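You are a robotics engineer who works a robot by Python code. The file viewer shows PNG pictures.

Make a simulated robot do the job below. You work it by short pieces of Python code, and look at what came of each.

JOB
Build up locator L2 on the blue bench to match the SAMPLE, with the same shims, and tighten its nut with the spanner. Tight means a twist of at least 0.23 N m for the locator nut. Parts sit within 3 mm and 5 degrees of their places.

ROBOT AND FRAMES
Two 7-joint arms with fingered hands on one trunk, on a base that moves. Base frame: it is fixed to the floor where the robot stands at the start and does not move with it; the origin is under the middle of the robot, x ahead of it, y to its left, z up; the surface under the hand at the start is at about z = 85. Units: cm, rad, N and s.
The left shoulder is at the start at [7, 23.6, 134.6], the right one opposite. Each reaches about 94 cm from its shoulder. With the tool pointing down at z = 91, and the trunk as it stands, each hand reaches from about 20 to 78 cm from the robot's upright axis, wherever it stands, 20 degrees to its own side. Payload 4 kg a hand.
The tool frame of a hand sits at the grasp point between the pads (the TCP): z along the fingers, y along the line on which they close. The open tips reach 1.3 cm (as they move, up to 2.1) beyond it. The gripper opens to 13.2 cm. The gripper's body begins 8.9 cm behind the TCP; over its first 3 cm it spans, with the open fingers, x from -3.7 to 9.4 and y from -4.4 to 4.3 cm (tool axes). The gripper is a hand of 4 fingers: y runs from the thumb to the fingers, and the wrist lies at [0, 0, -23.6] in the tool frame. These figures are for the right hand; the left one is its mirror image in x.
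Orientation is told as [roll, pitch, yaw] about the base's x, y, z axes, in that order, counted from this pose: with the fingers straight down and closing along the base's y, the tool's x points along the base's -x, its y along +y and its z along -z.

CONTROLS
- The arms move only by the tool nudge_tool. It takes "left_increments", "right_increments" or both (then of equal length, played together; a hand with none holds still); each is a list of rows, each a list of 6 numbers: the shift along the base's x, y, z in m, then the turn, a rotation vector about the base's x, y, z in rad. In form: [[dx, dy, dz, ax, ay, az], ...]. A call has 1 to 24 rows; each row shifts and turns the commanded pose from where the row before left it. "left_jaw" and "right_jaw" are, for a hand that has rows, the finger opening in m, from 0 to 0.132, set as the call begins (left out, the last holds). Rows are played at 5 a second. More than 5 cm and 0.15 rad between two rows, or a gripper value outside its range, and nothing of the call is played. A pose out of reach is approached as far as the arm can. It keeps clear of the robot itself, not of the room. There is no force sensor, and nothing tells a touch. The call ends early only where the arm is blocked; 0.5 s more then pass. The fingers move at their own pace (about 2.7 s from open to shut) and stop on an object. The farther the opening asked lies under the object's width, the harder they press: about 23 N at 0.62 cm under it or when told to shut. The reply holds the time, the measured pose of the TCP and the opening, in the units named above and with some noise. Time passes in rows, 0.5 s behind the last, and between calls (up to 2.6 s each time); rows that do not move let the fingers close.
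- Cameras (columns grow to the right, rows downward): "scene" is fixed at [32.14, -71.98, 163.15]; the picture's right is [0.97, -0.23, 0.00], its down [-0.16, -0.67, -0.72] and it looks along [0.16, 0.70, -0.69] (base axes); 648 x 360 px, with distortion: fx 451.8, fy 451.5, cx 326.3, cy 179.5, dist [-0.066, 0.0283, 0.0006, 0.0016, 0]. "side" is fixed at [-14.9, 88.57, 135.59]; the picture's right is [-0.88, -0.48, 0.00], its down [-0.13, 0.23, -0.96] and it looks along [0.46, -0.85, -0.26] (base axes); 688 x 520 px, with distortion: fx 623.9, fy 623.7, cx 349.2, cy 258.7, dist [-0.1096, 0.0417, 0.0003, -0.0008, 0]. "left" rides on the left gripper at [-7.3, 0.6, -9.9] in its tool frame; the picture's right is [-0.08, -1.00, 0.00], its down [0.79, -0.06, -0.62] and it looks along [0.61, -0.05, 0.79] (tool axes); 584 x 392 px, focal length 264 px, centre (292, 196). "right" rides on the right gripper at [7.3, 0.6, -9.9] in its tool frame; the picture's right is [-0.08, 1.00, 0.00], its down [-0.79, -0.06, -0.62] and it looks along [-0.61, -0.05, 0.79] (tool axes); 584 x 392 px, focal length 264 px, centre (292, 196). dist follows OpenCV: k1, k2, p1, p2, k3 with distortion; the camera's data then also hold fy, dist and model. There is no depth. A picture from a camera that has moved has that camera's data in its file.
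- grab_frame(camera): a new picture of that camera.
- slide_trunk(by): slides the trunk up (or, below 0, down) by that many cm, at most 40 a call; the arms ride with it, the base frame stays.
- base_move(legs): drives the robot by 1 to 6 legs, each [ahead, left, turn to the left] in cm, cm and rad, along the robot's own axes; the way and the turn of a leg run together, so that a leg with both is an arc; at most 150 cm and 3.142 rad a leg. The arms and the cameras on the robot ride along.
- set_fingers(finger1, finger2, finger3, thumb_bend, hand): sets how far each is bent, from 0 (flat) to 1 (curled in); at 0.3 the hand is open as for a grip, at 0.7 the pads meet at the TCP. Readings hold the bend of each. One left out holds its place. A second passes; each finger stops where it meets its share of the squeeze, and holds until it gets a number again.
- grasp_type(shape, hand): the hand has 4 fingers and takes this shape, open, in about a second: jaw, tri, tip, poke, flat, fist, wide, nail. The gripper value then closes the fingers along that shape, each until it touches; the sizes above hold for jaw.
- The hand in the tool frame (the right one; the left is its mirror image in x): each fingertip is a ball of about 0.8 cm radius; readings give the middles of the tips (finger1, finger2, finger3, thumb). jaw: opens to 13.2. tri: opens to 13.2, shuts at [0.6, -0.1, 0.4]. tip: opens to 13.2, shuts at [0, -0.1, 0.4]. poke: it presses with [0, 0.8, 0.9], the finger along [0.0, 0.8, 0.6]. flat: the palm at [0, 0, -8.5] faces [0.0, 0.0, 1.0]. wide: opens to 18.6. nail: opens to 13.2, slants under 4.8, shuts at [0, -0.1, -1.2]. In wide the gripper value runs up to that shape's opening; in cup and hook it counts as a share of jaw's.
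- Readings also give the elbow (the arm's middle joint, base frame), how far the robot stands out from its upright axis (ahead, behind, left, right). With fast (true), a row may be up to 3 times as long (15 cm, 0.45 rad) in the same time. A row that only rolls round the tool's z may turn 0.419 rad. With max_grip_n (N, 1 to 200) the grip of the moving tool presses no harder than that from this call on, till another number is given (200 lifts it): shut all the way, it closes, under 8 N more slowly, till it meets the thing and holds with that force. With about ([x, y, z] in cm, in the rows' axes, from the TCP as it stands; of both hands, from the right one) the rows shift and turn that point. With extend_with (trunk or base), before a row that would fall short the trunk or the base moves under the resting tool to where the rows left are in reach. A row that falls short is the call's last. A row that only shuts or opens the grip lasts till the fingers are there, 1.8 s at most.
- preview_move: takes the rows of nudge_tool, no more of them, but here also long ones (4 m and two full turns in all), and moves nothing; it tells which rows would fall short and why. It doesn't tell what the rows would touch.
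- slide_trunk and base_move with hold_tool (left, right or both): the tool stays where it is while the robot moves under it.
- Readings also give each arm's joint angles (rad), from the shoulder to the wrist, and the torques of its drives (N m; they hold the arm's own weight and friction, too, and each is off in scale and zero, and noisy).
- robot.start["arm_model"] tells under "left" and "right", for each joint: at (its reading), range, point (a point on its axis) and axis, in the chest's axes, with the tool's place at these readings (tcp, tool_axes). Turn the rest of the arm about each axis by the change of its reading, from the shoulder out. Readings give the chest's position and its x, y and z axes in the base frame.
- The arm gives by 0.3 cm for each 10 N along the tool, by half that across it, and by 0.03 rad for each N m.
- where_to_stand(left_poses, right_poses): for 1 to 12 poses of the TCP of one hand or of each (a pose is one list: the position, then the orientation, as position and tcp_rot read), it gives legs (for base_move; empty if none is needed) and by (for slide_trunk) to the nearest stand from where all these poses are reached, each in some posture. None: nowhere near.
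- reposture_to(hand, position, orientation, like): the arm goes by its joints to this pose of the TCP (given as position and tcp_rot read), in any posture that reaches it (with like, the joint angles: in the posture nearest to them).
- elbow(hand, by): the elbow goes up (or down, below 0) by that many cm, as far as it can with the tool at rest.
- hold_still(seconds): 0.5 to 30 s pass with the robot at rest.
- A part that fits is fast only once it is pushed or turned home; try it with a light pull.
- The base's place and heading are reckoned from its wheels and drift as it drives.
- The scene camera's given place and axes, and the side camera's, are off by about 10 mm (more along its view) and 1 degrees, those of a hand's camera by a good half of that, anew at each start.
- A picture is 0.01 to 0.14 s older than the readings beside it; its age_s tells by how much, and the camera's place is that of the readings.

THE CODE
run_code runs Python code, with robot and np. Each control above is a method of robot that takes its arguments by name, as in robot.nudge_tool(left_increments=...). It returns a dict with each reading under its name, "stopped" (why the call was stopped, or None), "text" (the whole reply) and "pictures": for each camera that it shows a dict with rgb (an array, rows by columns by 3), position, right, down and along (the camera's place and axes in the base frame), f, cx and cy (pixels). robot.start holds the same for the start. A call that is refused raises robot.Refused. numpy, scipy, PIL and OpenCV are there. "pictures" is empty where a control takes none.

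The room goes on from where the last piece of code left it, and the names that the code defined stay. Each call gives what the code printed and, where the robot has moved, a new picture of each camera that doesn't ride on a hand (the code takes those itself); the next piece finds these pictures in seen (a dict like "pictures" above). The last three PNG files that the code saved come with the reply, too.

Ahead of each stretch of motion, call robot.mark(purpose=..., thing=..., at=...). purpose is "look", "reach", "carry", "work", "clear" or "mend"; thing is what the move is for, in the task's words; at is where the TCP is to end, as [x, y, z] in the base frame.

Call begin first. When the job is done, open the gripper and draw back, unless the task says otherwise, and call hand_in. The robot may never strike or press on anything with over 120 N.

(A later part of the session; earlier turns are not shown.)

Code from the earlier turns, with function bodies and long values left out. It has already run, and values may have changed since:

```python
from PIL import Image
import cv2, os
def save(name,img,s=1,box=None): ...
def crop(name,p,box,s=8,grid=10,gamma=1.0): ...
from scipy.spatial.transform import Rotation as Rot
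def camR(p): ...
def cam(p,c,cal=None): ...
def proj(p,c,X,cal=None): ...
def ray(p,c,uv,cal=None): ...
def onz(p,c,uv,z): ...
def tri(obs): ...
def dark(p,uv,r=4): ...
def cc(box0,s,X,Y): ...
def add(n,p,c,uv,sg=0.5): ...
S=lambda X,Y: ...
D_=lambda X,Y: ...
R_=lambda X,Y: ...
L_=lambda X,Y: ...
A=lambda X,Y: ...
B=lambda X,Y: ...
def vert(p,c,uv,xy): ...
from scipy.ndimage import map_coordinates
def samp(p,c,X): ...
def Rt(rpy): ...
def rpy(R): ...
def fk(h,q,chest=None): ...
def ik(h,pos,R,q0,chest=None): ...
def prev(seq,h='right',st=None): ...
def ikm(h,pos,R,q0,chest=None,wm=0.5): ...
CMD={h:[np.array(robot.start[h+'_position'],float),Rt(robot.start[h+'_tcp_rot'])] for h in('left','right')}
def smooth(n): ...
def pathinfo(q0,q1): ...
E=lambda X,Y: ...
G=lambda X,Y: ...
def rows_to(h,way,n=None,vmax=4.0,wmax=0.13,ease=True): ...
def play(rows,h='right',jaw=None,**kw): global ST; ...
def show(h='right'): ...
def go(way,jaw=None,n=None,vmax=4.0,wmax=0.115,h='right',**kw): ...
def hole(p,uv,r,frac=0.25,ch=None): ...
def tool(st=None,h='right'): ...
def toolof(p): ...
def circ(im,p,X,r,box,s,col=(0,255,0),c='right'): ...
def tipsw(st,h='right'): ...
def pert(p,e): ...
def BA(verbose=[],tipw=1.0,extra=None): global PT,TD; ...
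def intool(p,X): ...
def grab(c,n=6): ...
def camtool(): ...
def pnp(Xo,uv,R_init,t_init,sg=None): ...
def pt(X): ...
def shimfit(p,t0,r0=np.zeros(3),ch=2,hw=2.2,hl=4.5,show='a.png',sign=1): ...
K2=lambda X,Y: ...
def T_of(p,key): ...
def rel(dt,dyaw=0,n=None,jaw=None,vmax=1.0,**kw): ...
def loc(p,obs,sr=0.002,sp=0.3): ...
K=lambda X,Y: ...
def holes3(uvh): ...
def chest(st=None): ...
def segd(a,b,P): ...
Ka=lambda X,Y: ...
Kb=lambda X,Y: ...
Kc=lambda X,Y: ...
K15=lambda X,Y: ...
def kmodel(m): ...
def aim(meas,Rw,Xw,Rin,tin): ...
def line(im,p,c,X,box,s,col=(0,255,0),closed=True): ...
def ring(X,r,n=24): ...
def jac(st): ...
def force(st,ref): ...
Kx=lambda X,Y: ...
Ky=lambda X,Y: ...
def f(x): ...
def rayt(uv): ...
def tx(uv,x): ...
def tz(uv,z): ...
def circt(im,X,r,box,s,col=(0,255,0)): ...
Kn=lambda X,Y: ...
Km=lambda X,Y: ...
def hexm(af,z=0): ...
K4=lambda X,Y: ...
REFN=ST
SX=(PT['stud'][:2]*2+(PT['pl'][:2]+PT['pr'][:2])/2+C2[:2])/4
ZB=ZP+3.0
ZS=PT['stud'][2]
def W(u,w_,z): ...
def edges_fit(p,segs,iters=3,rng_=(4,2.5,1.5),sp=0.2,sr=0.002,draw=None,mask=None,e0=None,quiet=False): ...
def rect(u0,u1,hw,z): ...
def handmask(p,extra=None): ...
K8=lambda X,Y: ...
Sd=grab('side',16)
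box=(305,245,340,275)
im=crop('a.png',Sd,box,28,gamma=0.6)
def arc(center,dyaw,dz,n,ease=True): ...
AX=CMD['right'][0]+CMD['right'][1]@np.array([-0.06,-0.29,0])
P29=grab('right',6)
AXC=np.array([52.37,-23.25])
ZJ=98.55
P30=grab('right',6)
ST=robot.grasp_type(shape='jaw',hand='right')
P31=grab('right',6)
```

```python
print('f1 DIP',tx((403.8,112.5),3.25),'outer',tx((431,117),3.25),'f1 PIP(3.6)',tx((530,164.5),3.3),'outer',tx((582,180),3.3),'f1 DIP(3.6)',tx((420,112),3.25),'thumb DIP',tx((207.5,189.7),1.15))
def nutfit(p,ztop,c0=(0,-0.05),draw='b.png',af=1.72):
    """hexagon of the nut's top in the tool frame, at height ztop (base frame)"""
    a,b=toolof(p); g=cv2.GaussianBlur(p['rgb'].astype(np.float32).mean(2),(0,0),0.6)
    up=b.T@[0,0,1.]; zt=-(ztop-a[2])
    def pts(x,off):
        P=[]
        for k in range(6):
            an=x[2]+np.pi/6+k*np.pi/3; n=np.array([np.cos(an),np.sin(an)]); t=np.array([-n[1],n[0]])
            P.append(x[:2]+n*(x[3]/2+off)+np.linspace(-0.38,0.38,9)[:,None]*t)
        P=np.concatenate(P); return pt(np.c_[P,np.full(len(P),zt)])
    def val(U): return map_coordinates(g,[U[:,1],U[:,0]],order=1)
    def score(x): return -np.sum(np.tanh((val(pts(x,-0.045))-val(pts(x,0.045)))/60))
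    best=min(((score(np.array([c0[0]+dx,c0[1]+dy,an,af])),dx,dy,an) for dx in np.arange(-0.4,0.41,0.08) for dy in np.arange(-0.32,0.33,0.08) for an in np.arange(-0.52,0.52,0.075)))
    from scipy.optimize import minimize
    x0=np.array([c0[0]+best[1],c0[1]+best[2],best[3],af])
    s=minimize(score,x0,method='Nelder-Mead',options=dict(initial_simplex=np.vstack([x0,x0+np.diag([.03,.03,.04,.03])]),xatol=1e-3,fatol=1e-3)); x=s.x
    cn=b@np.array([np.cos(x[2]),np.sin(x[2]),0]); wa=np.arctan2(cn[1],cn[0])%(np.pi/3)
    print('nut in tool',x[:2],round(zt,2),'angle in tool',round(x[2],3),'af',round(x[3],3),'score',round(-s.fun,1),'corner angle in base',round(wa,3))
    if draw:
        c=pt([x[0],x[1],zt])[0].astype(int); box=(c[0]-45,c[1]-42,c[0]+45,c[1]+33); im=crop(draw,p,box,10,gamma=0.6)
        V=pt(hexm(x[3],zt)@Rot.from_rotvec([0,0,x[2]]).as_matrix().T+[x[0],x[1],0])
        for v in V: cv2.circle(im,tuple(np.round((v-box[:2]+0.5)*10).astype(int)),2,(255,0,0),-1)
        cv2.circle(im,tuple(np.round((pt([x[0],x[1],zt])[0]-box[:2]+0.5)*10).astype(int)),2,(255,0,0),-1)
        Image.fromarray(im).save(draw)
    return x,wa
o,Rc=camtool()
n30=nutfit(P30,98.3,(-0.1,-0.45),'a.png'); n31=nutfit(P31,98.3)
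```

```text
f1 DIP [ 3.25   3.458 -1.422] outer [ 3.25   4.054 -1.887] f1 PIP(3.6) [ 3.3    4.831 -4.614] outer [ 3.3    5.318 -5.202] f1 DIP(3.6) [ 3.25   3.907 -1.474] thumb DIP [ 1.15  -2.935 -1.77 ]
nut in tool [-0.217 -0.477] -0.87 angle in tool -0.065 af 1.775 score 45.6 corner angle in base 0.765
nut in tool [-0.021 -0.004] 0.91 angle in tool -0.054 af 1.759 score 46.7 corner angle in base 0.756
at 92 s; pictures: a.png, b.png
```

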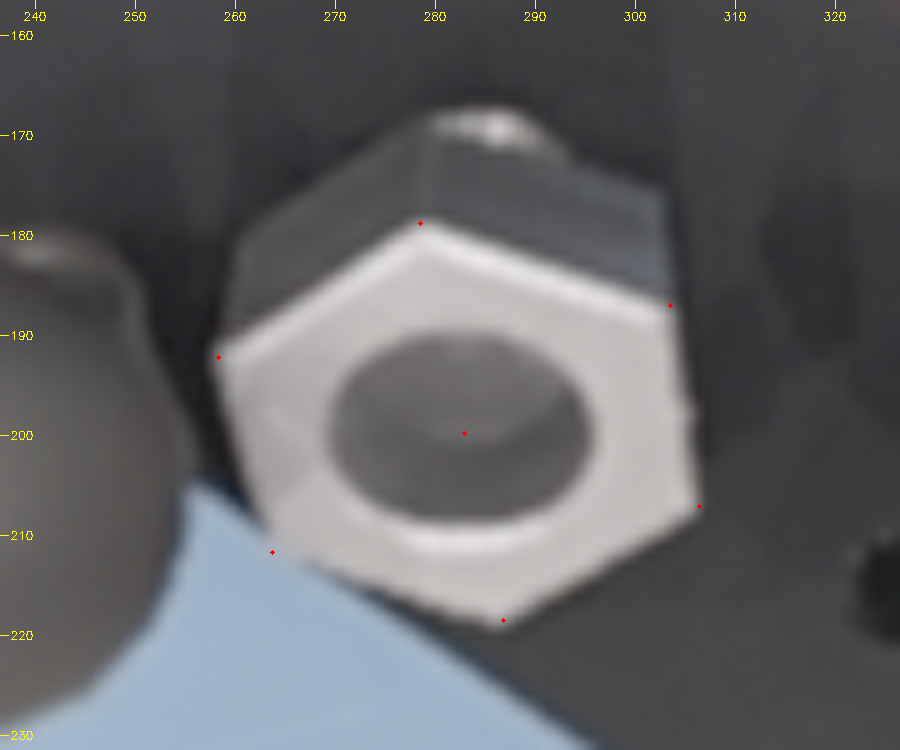

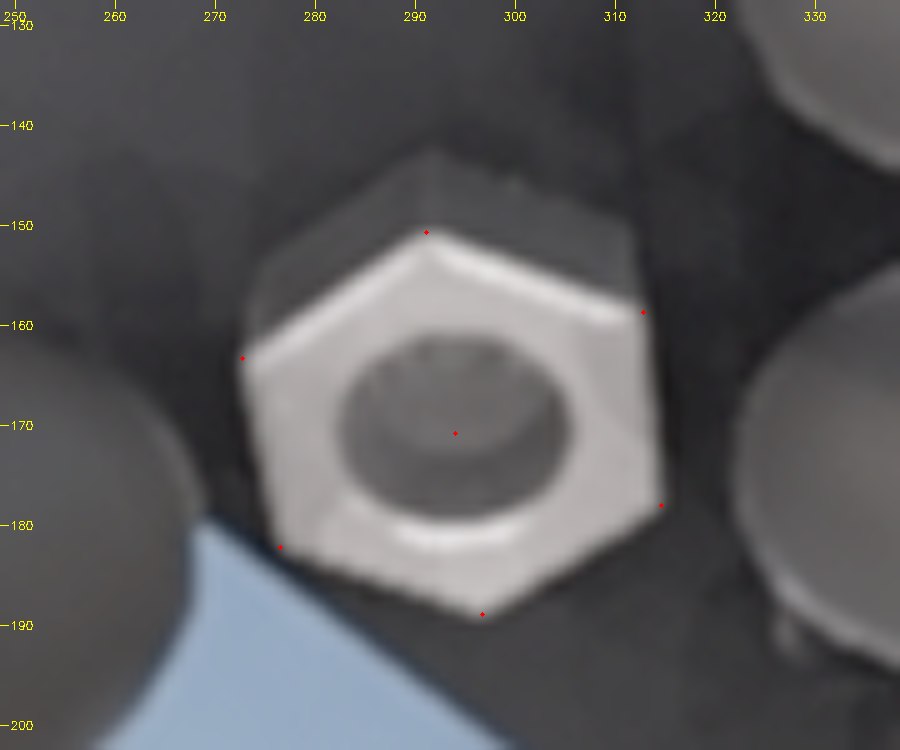

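```python
ZJ=98.52; ZU=99.7
def yawnow(): return YAW
YAW=0.7
def rollrows(d):
    n=int(np.ceil(abs(d)/0.39))+1; wgt=np.ones(n); wgt[0]=wgt[-1]=0.5
    return [[0,0,0,0,0,d*k/wgt.sum()] for k in wgt]
def zrows(z,n=2):
    return [[0,0,(z-CMD['right'][0][2])/100/n,0,0,0]]*n
def windback(y1,jaw=None,dxy=(0,0),zj=None):
    global YAW
    zj=zj or ZJ; z0=CMD['right'][0][2]
    rows=[[0,0,(ZU-z0)/200,0,0,0]]*2+rollrows(y1-YAW)+[[dxy[0]/200,dxy[1]/200,(zj-ZU)/200,0,0,0]]*2
    play(rows,jaw=jaw); YAW=y1
windback(3.90)
REFJ=ST
P32=grab('right',4); n32=nutfit(P32,98.3); crop('a.png',P32,(100,40,500,340),3,gamma=0.6)
```

```text
t 94.9 cmd [ 52.37 -23.25  98.52] [ 0.     0.    -2.383] is [52.39, -23.18, 98.46] [0.001, -0.002, -2.383] w 2.85
  tips [[2.31, 2.2, 0.51], [-0.01, 2.22, 0.53], [-2.32, 2.19, 0.48], [0.02, -2.27, 0.3]] bend [0.62, 0.62, 0.62, 0.61]
  q [2.192, 0.625, -2.281, 1.866, -1.129, 0.379, -2.752] tq [19.04, -1.71, 6.93, -3.89, 0.17, -0.08, 0.07] elbow [32.31, -41.93, 139.56] chest [0.37, 0.07, 124.08]
nut in tool [-0.083 -0.001] 0.24 angle in tool 0.012 af 1.681 score 50.4 corner angle in base 0.746
at 95 s; pictures: scene, side, b.png, a.png
```

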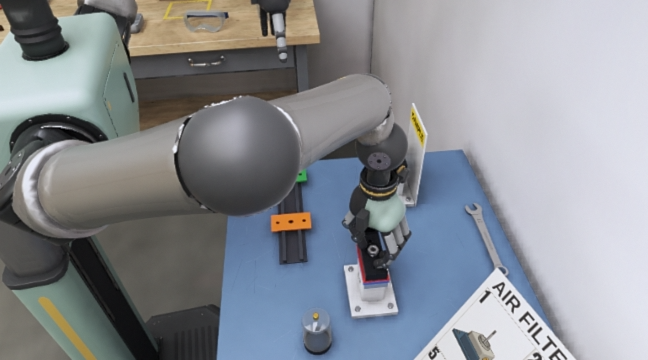

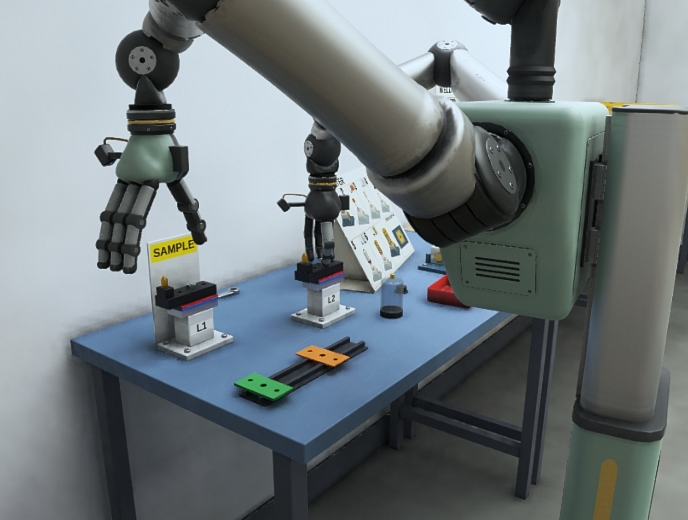

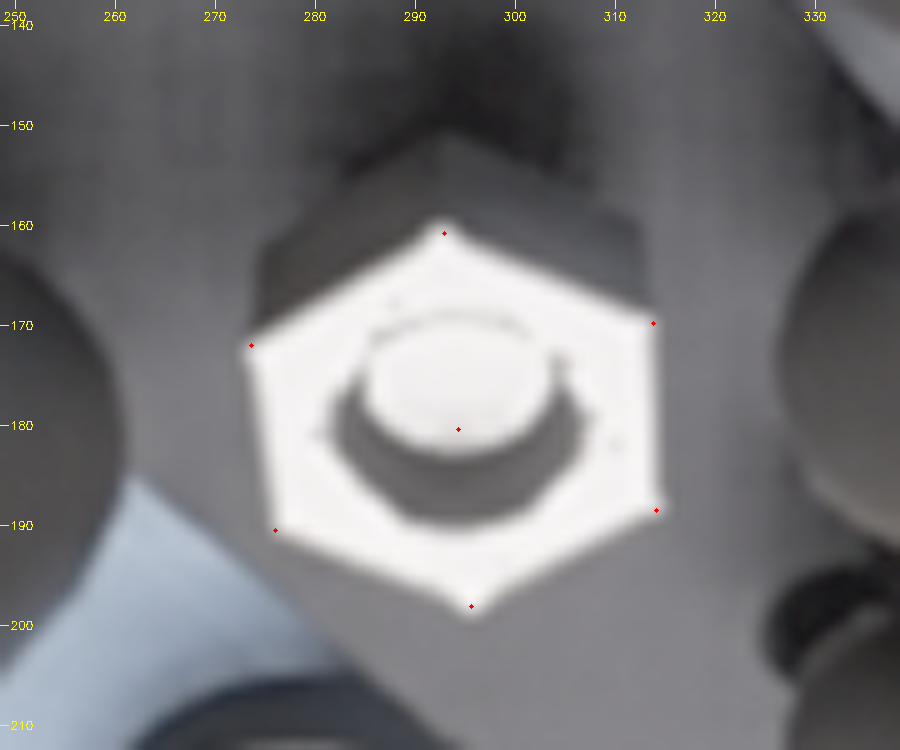

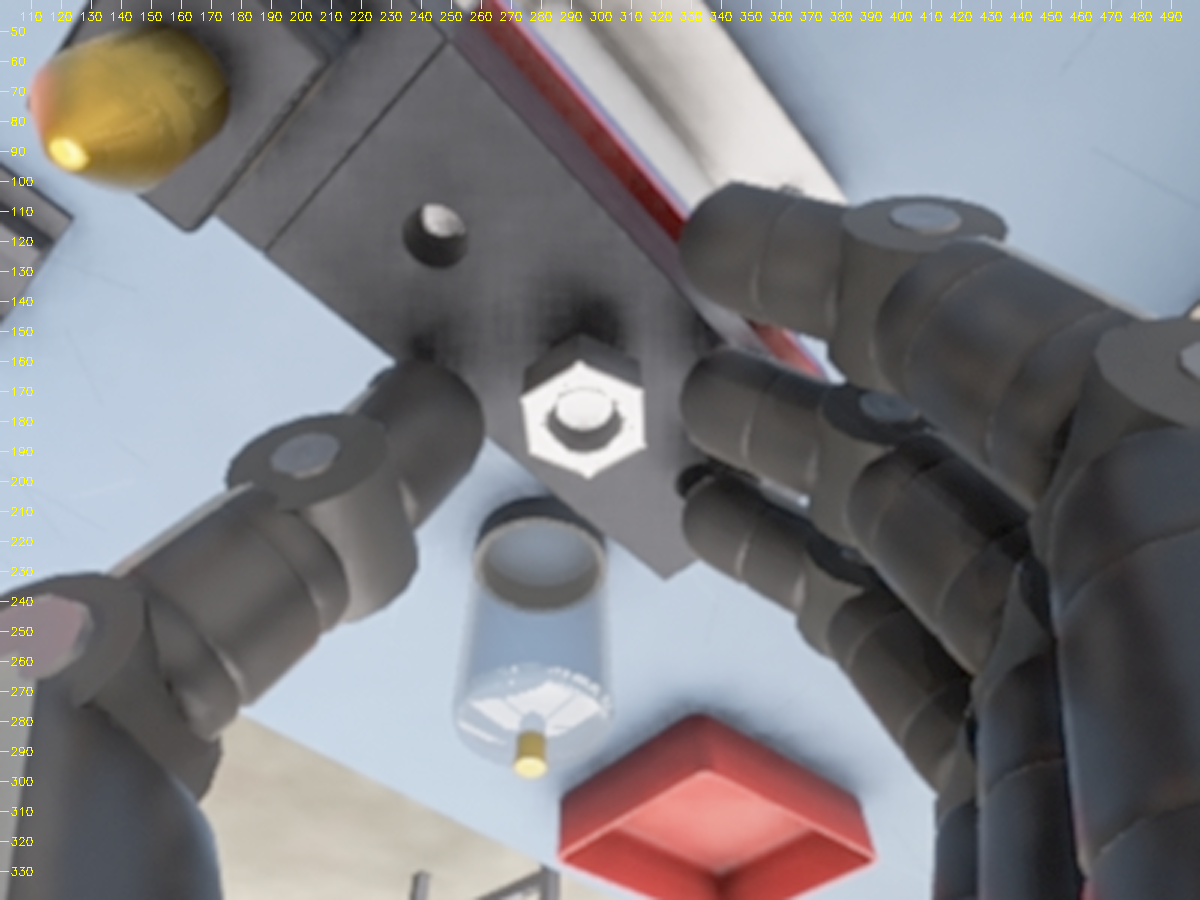

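```python
play([[0]*6],jaw=0.8,max_grip_n=8); print(force(ST,REFJ))
P33=grab('right',4); crop('a.png',P33,(150,70,450,280),4,gamma=0.6)
```

```text
t 96.2 cmd [ 52.37 -23.25  98.52] [ 0.     0.    -2.383] is [52.35, -23.13, 98.49] [0.001, 0.0, -2.385] w 1.43
  tips [[2.26, 1.21, 0.37], [-0.02, 1.64, 0.5], [-2.3, 1.06, 0.31], [0.01, -1.51, 0.26]] bend [0.68, 0.65, 0.68, 0.66]
  q [2.194, 0.627, -2.281, 1.868, -1.129, 0.377, -2.751] tq [18.5, -2.69, 7.09, -4.38, 0.03, -0.38, 0.07] elbow [32.31, -41.93, 139.56] chest [0.35, 0.1, 124.08]
[-0.955  0.831  0.261]
at 96 s; pictures: scene, side, a.png
```

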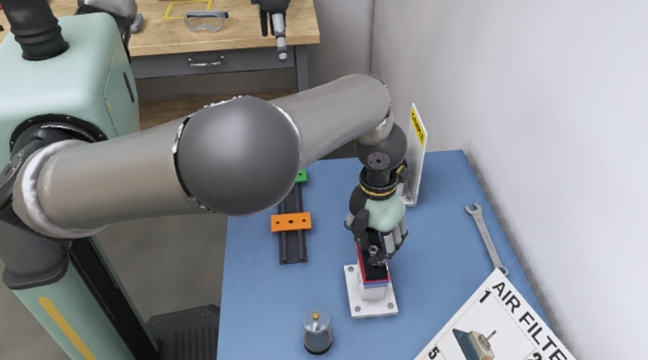

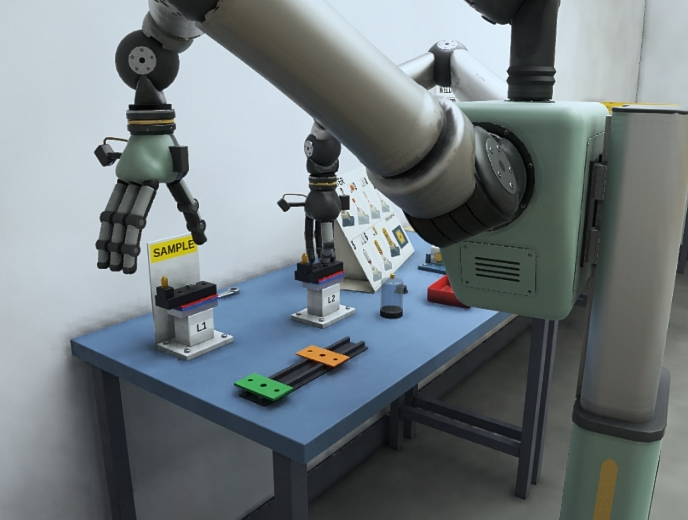

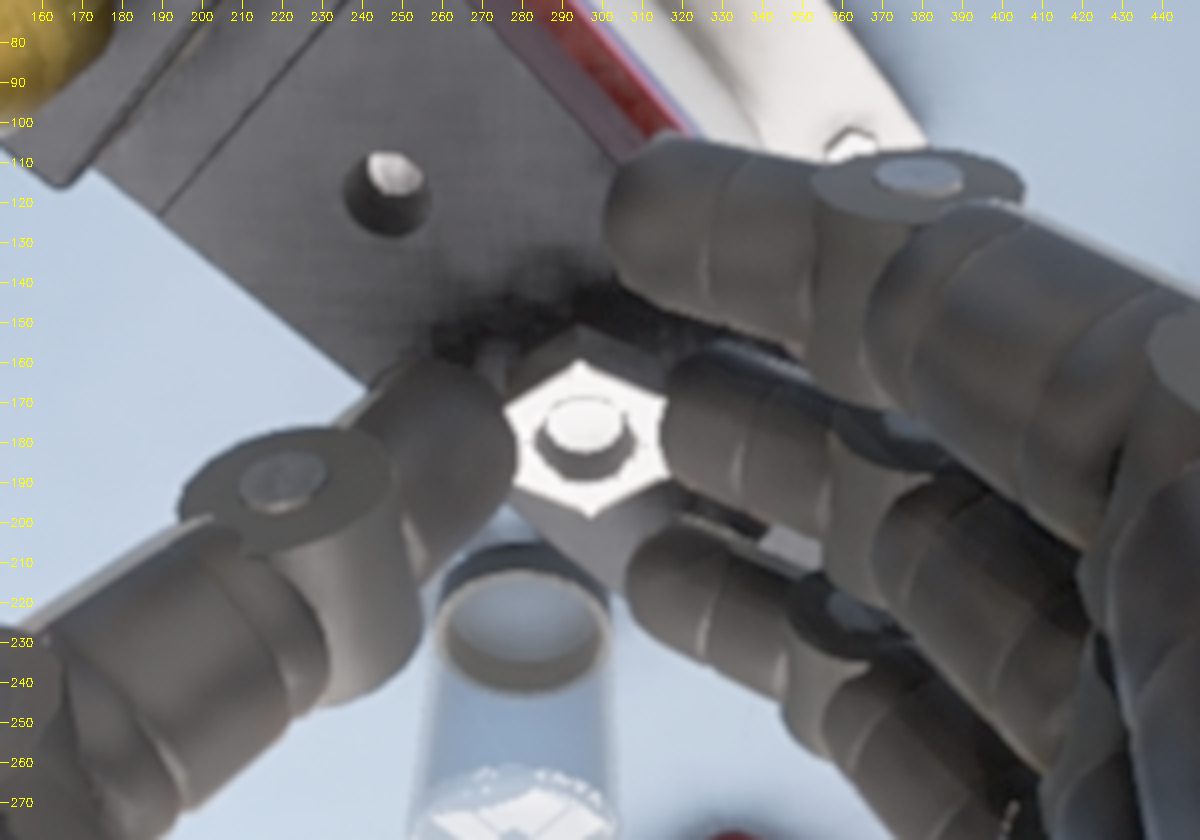

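```python
play(rollrows(-5.3)); YAW-=5.3; print(force(ST,REFJ))
P34=grab('right',4); crop('a.png',P34,(150,70,450,280),4,gamma=0.6); n34=nutfit(P34,98.17)
```

```text
t 99.7 cmd [ 52.37 -23.25  98.52] [ 0.   0.  -1.4] is [52.42, -23.04, 98.48] [-0.007, -0.001, -1.404] w 1.33
  tips [[2.39, 1.05, 0.43], [-0.02, 1.52, 0.46], [-2.23, 0.95, 0.39], [0.01, -1.51, 0.26]] bend [0.7, 0.66, 0.7, 0.66]
  q [2.058, 0.689, -2.079, 1.834, -1.299, 0.311, 2.498] tq [19.58, -1.52, 8.81, -4.02, 0.65, -0.48, 0.1] elbow [32.83, -43.46, 136.22] chest [0.31, -0.1, 124.04]
[-2.087 -0.788 -1.893]
nut in tool [-0.109  0.035] 0.37 angle in tool -0.05 af 1.645 score 43.0 corner angle in base 0.739
at 100 s; pictures: scene, side, a.png, b.png
```

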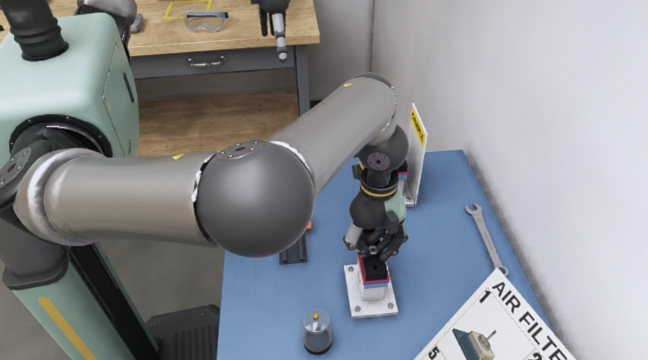

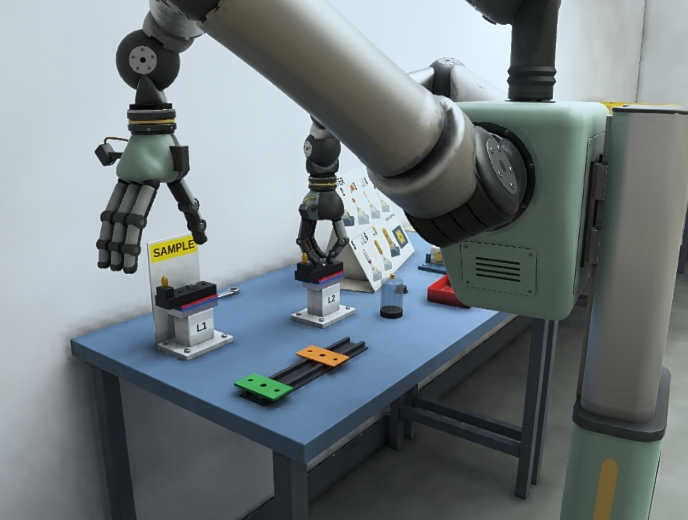

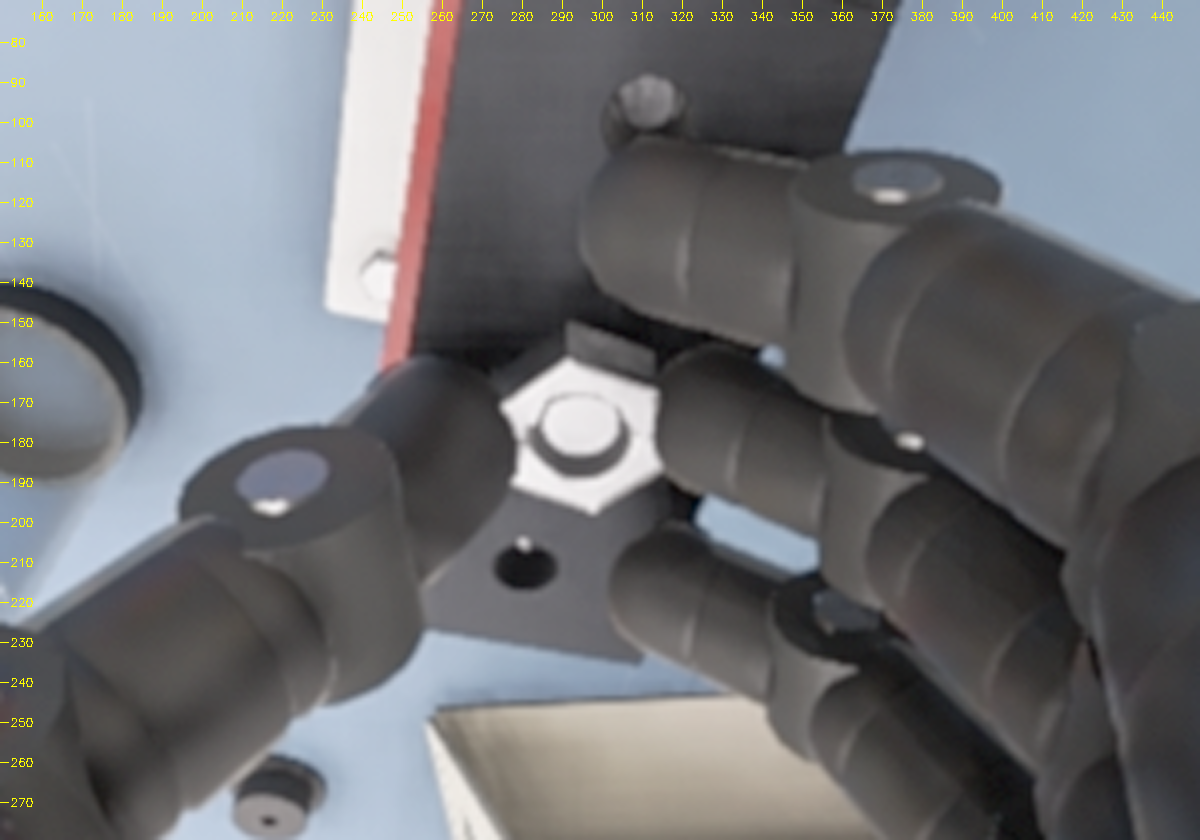

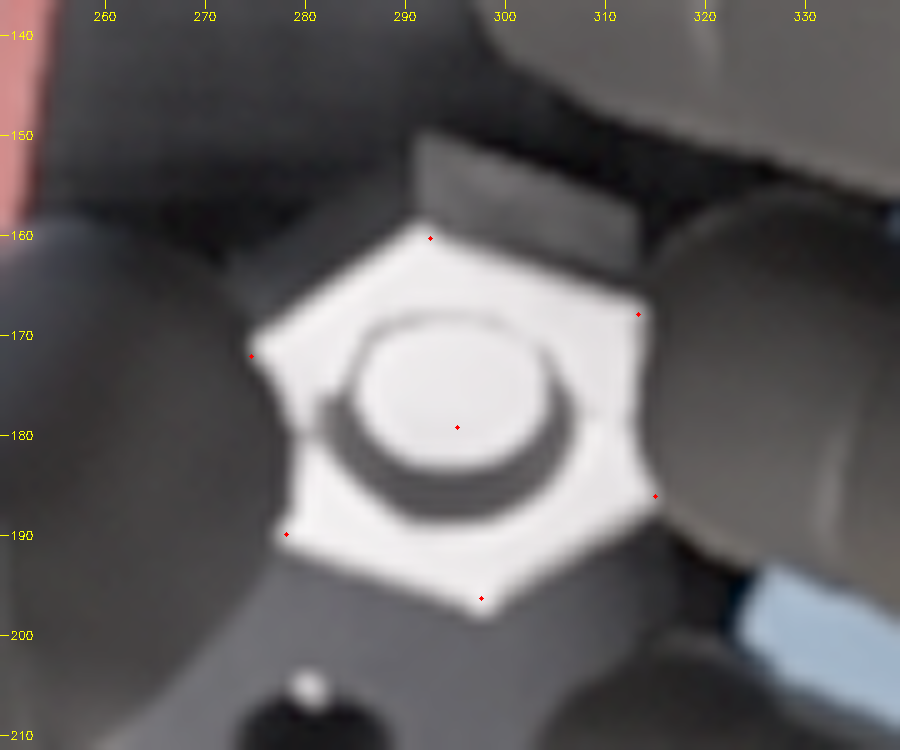

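```python
def windback(y1,jaw=2.7,dxy=(0,0),zj=None):
    global YAW
    zj=zj or ZJ; z0=CMD['right'][0][2]
    rows=[[0]*6,[0]*6,[0,0,(ZU-z0)/200,0,0,0],[0,0,(ZU-z0)/200,0,0,0]]+rollrows(y1-YAW)+[[dxy[0]/200,dxy[1]/200,(zj-ZU)/200,0,0,0]]*2
    play(rows,jaw=jaw); YAW=y1
windback(3.885,dxy=(-0.03,-0.02))
REFJ=ST
P35=grab('right',4); n35=nutfit(P35,98.17,draw='a.png')
play([[0]*6],jaw=0.8,max_grip_n=8)
play(rollrows(-5.3)); YAW-=5.3; print(force(ST,REFJ))
P36=grab('right',4); n36=nutfit(P36,98.04)
```

```text
t 105.3 cmd [ 52.34 -23.27  98.52] [ 0.     0.    -2.398] is [52.4, -23.26, 98.55] [0.001, -0.005, -2.4] w 2.73
  tips [[2.31, 2.06, 0.42], [-0.05, 2.2, 0.52], [-2.3, 2.2, 0.4], [0.03, -2.32, 0.43]] bend [0.62, 0.62, 0.62, 0.62]
  q [2.187, 0.63, -2.271, 1.862, -1.141, 0.377, -2.744] tq [18.24, -1.8, 7.04, -3.91, 0.19, -0.12, 0.05] elbow [32.11, -41.89, 139.27] chest [0.48, 0.05, 123.93]
nut in tool [-0.033 -0.113] 0.44 angle in tool -0.029 af 1.687 score 50.6 corner angle in base 0.769
t 106.8 cmd [ 52.34 -23.27  98.52] [ 0.     0.    -2.398] is [52.45, -23.28, 98.56] [0.001, -0.005, -2.4] w 1.39
  tips [[2.32, 1.19, 0.37], [-0.05, 1.52, 0.57], [-2.3, 1.16, 0.44], [0.08, -1.58, 0.22]] bend [0.68, 0.66, 0.69, 0.66]
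  q [2.187, 0.63, -2.271, 1.864, -1.141, 0.377, -2.742] tq [18.8, -2.83, 6.86, -5.06, -0.12, -0.42, 0.0] elbow [32.11, -41.89, 139.27] chest [0.44, 0.09, 123.92]
t 110.3 cmd [ 52.34 -23.27  98.52] [ 0.     0.    -1.415] is [52.42, -23.27, 98.55] [-0.003, 0.0, -1.419] w 1.2
  tips [[2.31, 1.0, 0.48], [-0.05, 1.52, 0.57], [-2.3, 1.01, 0.48], [-0.02, -1.49, 0.36]] bend [0.69, 0.66, 0.69, 0.66]
  q [2.056, 0.696, -2.072, 1.838, -1.304, 0.309, 2.508] tq [18.83, -2.18, 8.75, -3.71, 0.78, -0.26, 0.05] elbow [33.21, -43.8, 135.61] chest [0.45, 0.04, 123.88]
[-1.295 -1.582 -1.656]
nut in tool [-0.107 -0.036] 0.54 angle in tool -0.037 af 1.678 score 39.7 corner angle in base 0.712
at 110 s; pictures: scene, side, a.png, b.png
```

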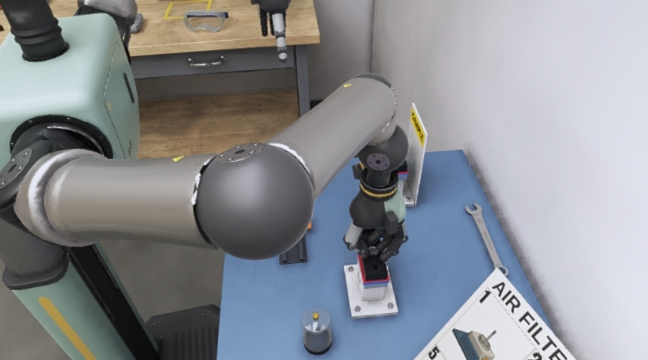

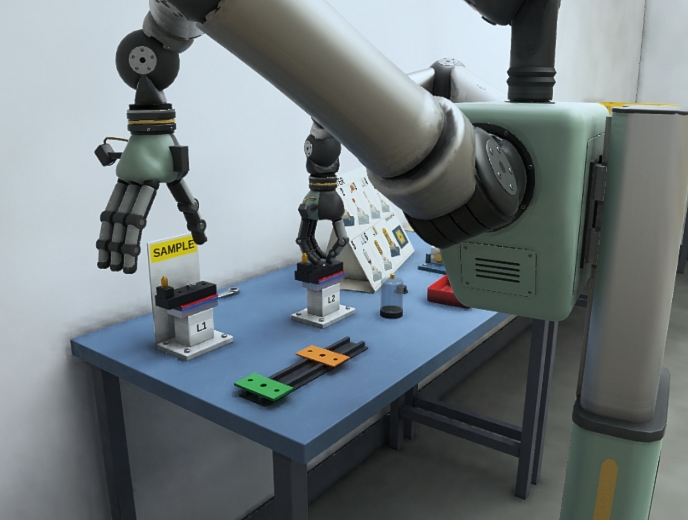

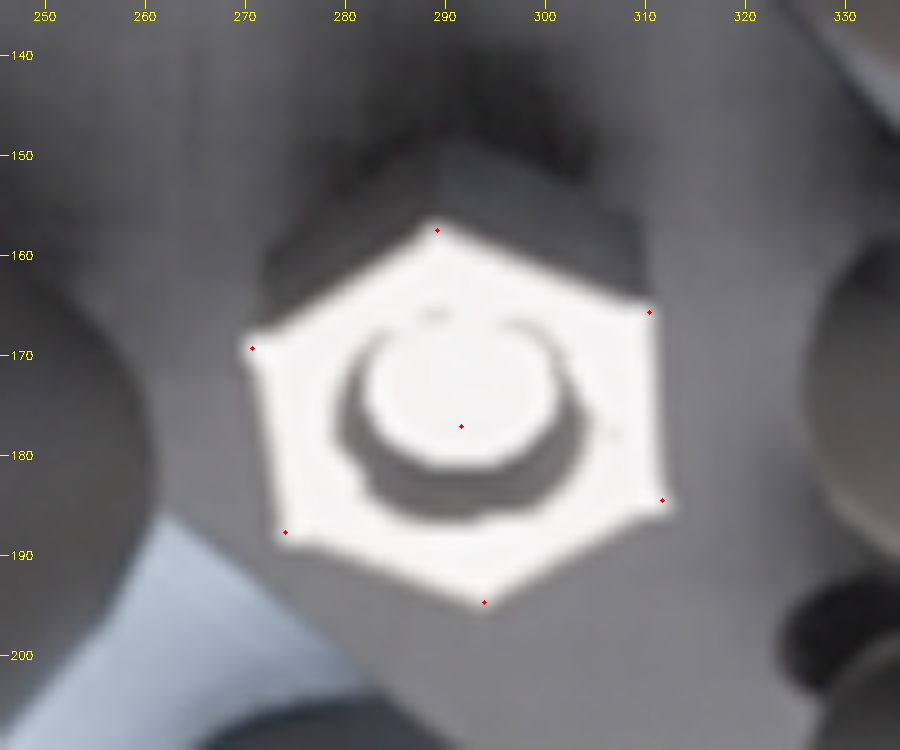

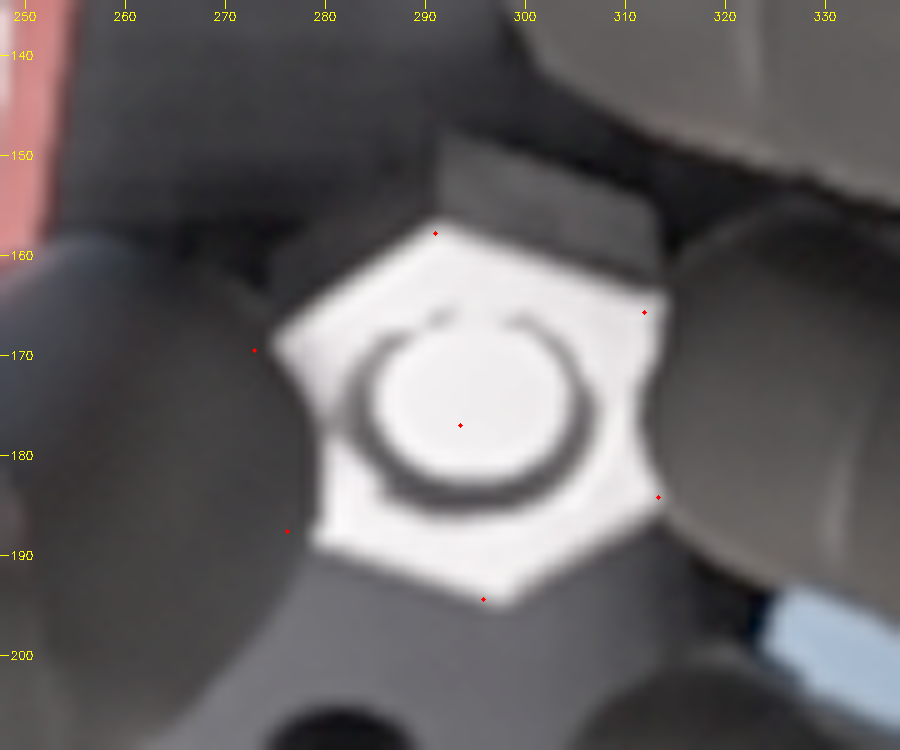

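```python
ZJ=98.44
windback(3.875)
REFJ=ST
P37=grab('right',4); n37=nutfit(P37,98.0,draw='a.png')
play([[0]*6],jaw=0.8,max_grip_n=5)
play(rollrows(-5.3)); YAW-=5.3; print(force(ST,REFJ))
P38=grab('right',4); n38=nutfit(P38,97.87)
```

```text
t 116.0 cmd [ 52.34 -23.27  98.44] [ 0.     0.    -2.408] is [52.48, -23.27, 98.61] [0.002, -0.003, -2.407] w 2.76
  tips [[2.31, 2.06, 0.5], [0.01, 2.26, 0.51], [-2.29, 2.09, 0.51], [-0.01, -2.31, 0.3]] bend [0.62, 0.62, 0.62, 0.62]
  q [2.176, 0.637, -2.257, 1.866, -1.152, 0.367, -2.733] tq [18.14, -2.01, 6.77, -3.79, 0.14, -0.09, 0.14] elbow [32.2, -42.41, 139.27] chest [0.48, 0.06, 123.9]
nut in tool [-0.104 -0.016] 0.48 angle in tool -0.005 af 1.695 score 50.7 corner angle in base 0.737
t 117.2 cmd [ 52.34 -23.27  98.44] [ 0.     0.    -2.408] is [52.44, -23.26, 98.61] [0.002, -0.003, -2.409] w 1.5
  tips [[2.29, 1.37, 0.34], [0.06, 1.57, 0.52], [-2.3, 1.39, 0.4], [0.01, -1.58, 0.35]] bend [0.67, 0.65, 0.67, 0.66]
  q [2.176, 0.637, -2.257, 1.866, -1.152, 0.368, -2.733] tq [18.85, -2.69, 7.01, -4.11, -0.08, -0.27, 0.04] elbow [32.2, -42.41, 139.27] chest [0.46, 0.07, 123.9]
t 120.6 cmd [ 52.34 -23.27  98.44] [ 0.     0.    -1.425] is [52.45, -23.27, 98.63] [-0.003, -0.001, -1.428] w 1.33
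  tips [[2.31, 1.27, 0.47], [0.06, 1.57, 0.52], [-2.32, 1.27, 0.5], [0.07, -1.44, 0.3]] bend [0.67, 0.65, 0.67, 0.66]
  q [2.058, 0.693, -2.082, 1.84, -1.293, 0.305, 2.522] tq [18.67, -2.66, 8.53, -3.89, 0.36, 0.1, -0.02] elbow [33.19, -43.68, 136.11] chest [0.32, 0.23, 124.22]
[ 0.402 -1.112 -3.283]
nut in tool [-0.111  0.041] 0.58 angle in tool -0.088 af 1.626 score 43.4 corner angle in base 0.754
at 121 s; pictures: scene, side, a.png, b.png
```

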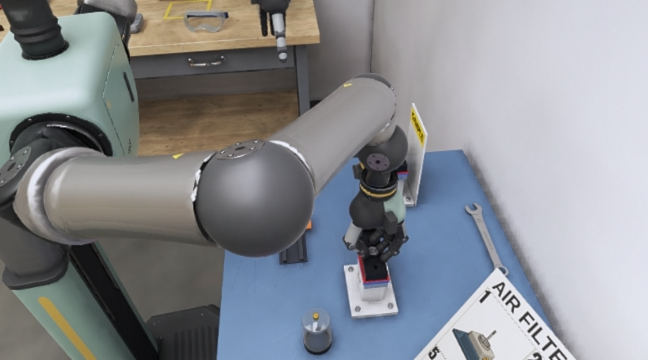

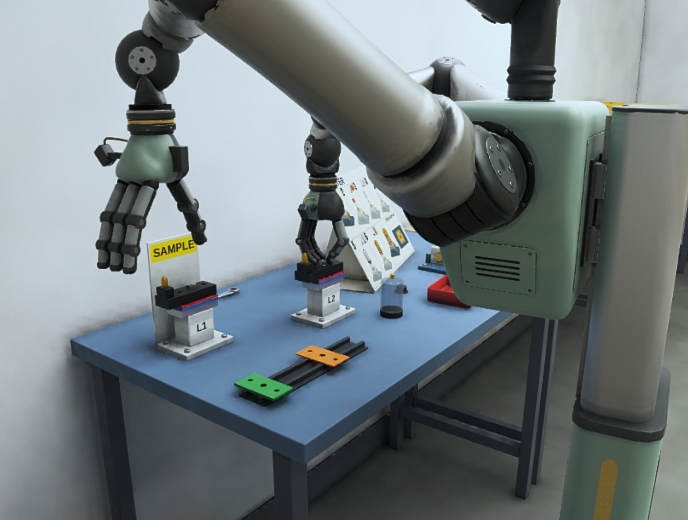

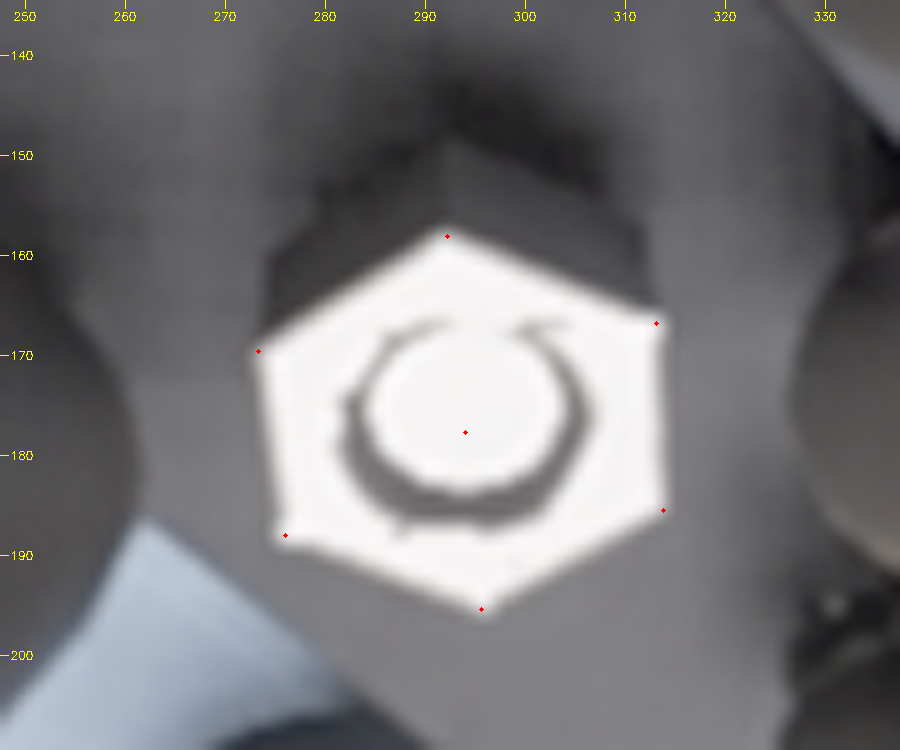

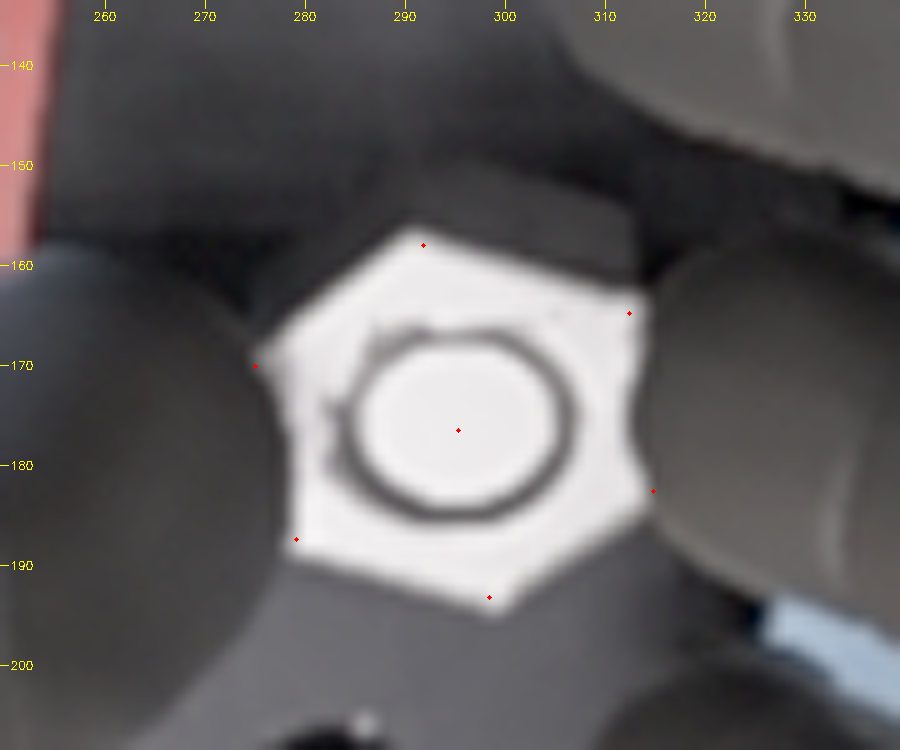

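```python
windback(3.89,dxy=(0.01,0.01),zj=98.40)
REFJ=ST
P39=grab('right',4); n39=nutfit(P39,97.87,draw='a.png')
play([[0]*6],jaw=0.8,max_grip_n=5)
STEPS=[]
for i in range(7):
    play([[0,0,0,0,0,-0.39]]*2); YAW-=0.78
    P=grab('right',3); x,wa=nutfit(P,97.85-0.019*i,c0=(-0.1,0)); STEPS.append((YAW,x,wa,P))
    if not(-0.19<x[2]<0.03): break
print(YAW)
```

```text
t 126.2 cmd [ 52.35 -23.26  98.4 ] [ 0.     0.    -2.393] is [52.46, -23.31, 98.48] [-0.001, -0.002, -2.392] w 2.84
  tips [[2.29, 2.09, 0.49], [0.01, 2.11, 0.5], [-2.32, 2.06, 0.56], [-0.04, -2.3, 0.33]] bend [0.62, 0.62, 0.62, 0.61]
  q [2.187, 0.628, -2.279, 1.864, -1.131, 0.375, -2.749] tq [16.9, -2.96, 6.81, -3.49, 0.5, 0.07, 0.06] elbow [32.27, -41.93, 139.5] chest [0.47, 0.03, 124.02]
nut in tool [-0.047 -0.112] 0.53 angle in tool -0.041 af 1.687 score 50.2 corner angle in base 0.789
t 127.1 cmd [ 52.35 -23.26  98.4 ] [ 0.     0.    -2.393] is [52.46, -23.26, 98.53] [-0.001, -0.001, -2.392] w 1.31
  tips [[2.29, 1.3, 0.48], [0.02, 1.47, 0.57], [-2.29, 1.37, 0.46], [0.01, -1.71, 0.33]] bend [0.67, 0.65, 0.67, 0.66]
  q [2.187, 0.63, -2.279, 1.862, -1.129, 0.375, -2.751] tq [16.9, -2.15, 6.2, -3.56, 0.0, -0.04, 0.07] elbow [32.27, -41.93, 139.5] chest [0.44, 0.06, 124.01]
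t 127.9 cmd [ 52.35 -23.26  98.4 ] [0.   0.   3.11] is [52.4, -23.07, 98.51] [-0.001, -0.002, 3.11] w 1.3
  tips [[2.3, 1.17, 0.38], [0.06, 1.52, 0.54], [-2.35, 1.31, 0.47], [-0.01, -1.7, 0.28]] bend [0.69, 0.66, 0.67, 0.66]
  q [2.131, 0.661, -2.192, 1.854, -1.203, 0.347, -1.99] tq [17.29, -1.94, 6.31, -4.07, -0.29, -0.12, 0.05] elbow [32.17, -43.02, 137.96] chest [0.46, 0.07, 124.01]
nut in tool [-0.081  0.016] 0.56 angle in tool -0.072 af 1.619 score 48.1 corner angle in base 0.04
t 128.8 cmd [ 52.35 -23.26  98.4 ] [0.   0.   2.33] is [52.43, -23.07, 98.52] [-0.001, -0.003, 2.325] w 1.27
  tips [[2.3, 1.17, 0.38], [0.06, 1.52, 0.54], [-2.35, 1.31, 0.47], [-0.01, -1.7, 0.28]] bend [0.69, 0.66, 0.67, 0.66]
  q [2.086, 0.686, -2.117, 1.845, -1.264, 0.323, -1.223] tq [16.85, -1.72, 6.69, -3.64, -0.35, -0.02, 0.09] elbow [32.81, -43.43, 136.63] chest [0.39, 0.03, 123.92]
nut in tool [-0.096  0.033] 0.63 angle in tool -0.083 af 1.648 score 37.9 corner angle in base 0.314
t 129.6 cmd [ 52.35 -23.26  98.4 ] [0.   0.   1.55] is [52.42, -23.11, 98.56] [0.002, 0.0, 1.551] w 1.15
  tips [[2.3, 1.17, 0.38], [-0.06, 1.48, 0.58], [-2.31, 1.26, 0.51], [0.0, -1.61, 0.42]] bend [0.69, 0.66, 0.68, 0.66]
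  q [2.068, 0.691, -2.093, 1.841, -1.286, 0.312, -0.454] tq [18.21, -2.35, 6.99, -2.94, -0.5, 0.5, 0.03] elbow [32.85, -43.37, 136.09] chest [0.56, 0.1, 123.9]
nut in tool [-0.129 -0.047] 0.64 angle in tool -0.125 af 1.757 score 26.5 corner angle in base 0.626
t 130.4 cmd [ 52.35 -23.26  98.4 ] [0.   0.   0.77] is [52.47, -23.2, 98.51] [0.005, 0.005, 0.771] w 1.14
  tips [[2.29, 0.94, 0.44], [-0.06, 1.48, 0.58], [-2.31, 1.26, 0.51], [0.03, -1.66, 0.32]] bend [0.69, 0.66, 0.68, 0.66]
  q [2.07, 0.686, -2.094, 1.836, -1.285, 0.316, 0.325] tq [17.59, -2.73, 7.7, -3.54, 0.32, 0.18, 0.02] elbow [32.87, -43.64, 136.4] chest [0.51, 0.07, 123.9]
nut in tool [-0.073 -0.01 ] 0.61 angle in tool -0.137 af 1.766 score 28.9 corner angle in base 0.904
t 131.3 cmd [ 52.35 -23.26  98.4 ] [ 0.    0.   -0.01] is [52.44, -23.19, 98.51] [0.002, 0.001, -0.017] w 1.19
  tips [[2.29, 0.94, 0.44], [-0.06, 1.48, 0.58], [-2.31, 1.26, 0.51], [0.03, -1.66, 0.32]] bend [0.69, 0.66, 0.68, 0.66]
  q [2.046, 0.698, -2.061, 1.836, -1.309, 0.3, 1.107] tq [17.63, -2.01, 8.17, -3.39, 0.57, 0.29, 0.02] elbow [33.15, -43.57, 135.9] chest [0.34, -0.0, 124.08]
nut in tool [-0.163 -0.059] 0.75 angle in tool -0.137 af 1.783 score 30.2 corner angle in base 0.122
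t 132.0 cmd [ 52.35 -23.26  98.4 ] [ 0.    0.   -0.79] is [52.43, -23.17, 98.5] [0.001, 0.004, -0.791] w 1.2
  tips [[2.29, 0.94, 0.44], [-0.06, 1.48, 0.58], [-2.31, 1.26, 0.51], [0.03, -1.66, 0.32]] bend [0.69, 0.66, 0.68, 0.66]
  q [2.042, 0.698, -2.054, 1.834, -1.314, 0.3, 1.881] tq [17.4, -1.83, 7.71, -3.15, 0.51, -0.09, 0.05] elbow [32.97, -43.78, 135.46] chest [0.29, 0.01, 123.97]
nut in tool [-0.098 -0.068] 0.63 angle in tool -0.138 af 1.73 score 32.4 corner angle in base 0.391
t 132.8 cmd [ 52.35 -23.26  98.4 ] [ 0.    0.   -1.57] is [52.42, -23.18, 98.5] [-0.002, 0.003, -1.572] w 1.2
  tips [[2.29, 0.94, 0.44], [-0.06, 1.48, 0.58], [-2.31, 1.26, 0.51], [0.03, -1.66, 0.32]] bend [0.69, 0.66, 0.68, 0.66]
  q [2.046, 0.702, -2.058, 1.838, -1.311, 0.3, 2.66] tq [17.4, -1.48, 7.14, -3.05, -0.01, -0.16, 0.06] elbow [32.97, -43.78, 135.46] chest [0.3, 0.04, 123.97]
nut in tool [-0.14  -0.037] 0.72 angle in tool -0.112 af 1.619 score 40.2 corner angle in base 0.633
-1.57
at 133 s; pictures: scene, side, a.png, b.png
```

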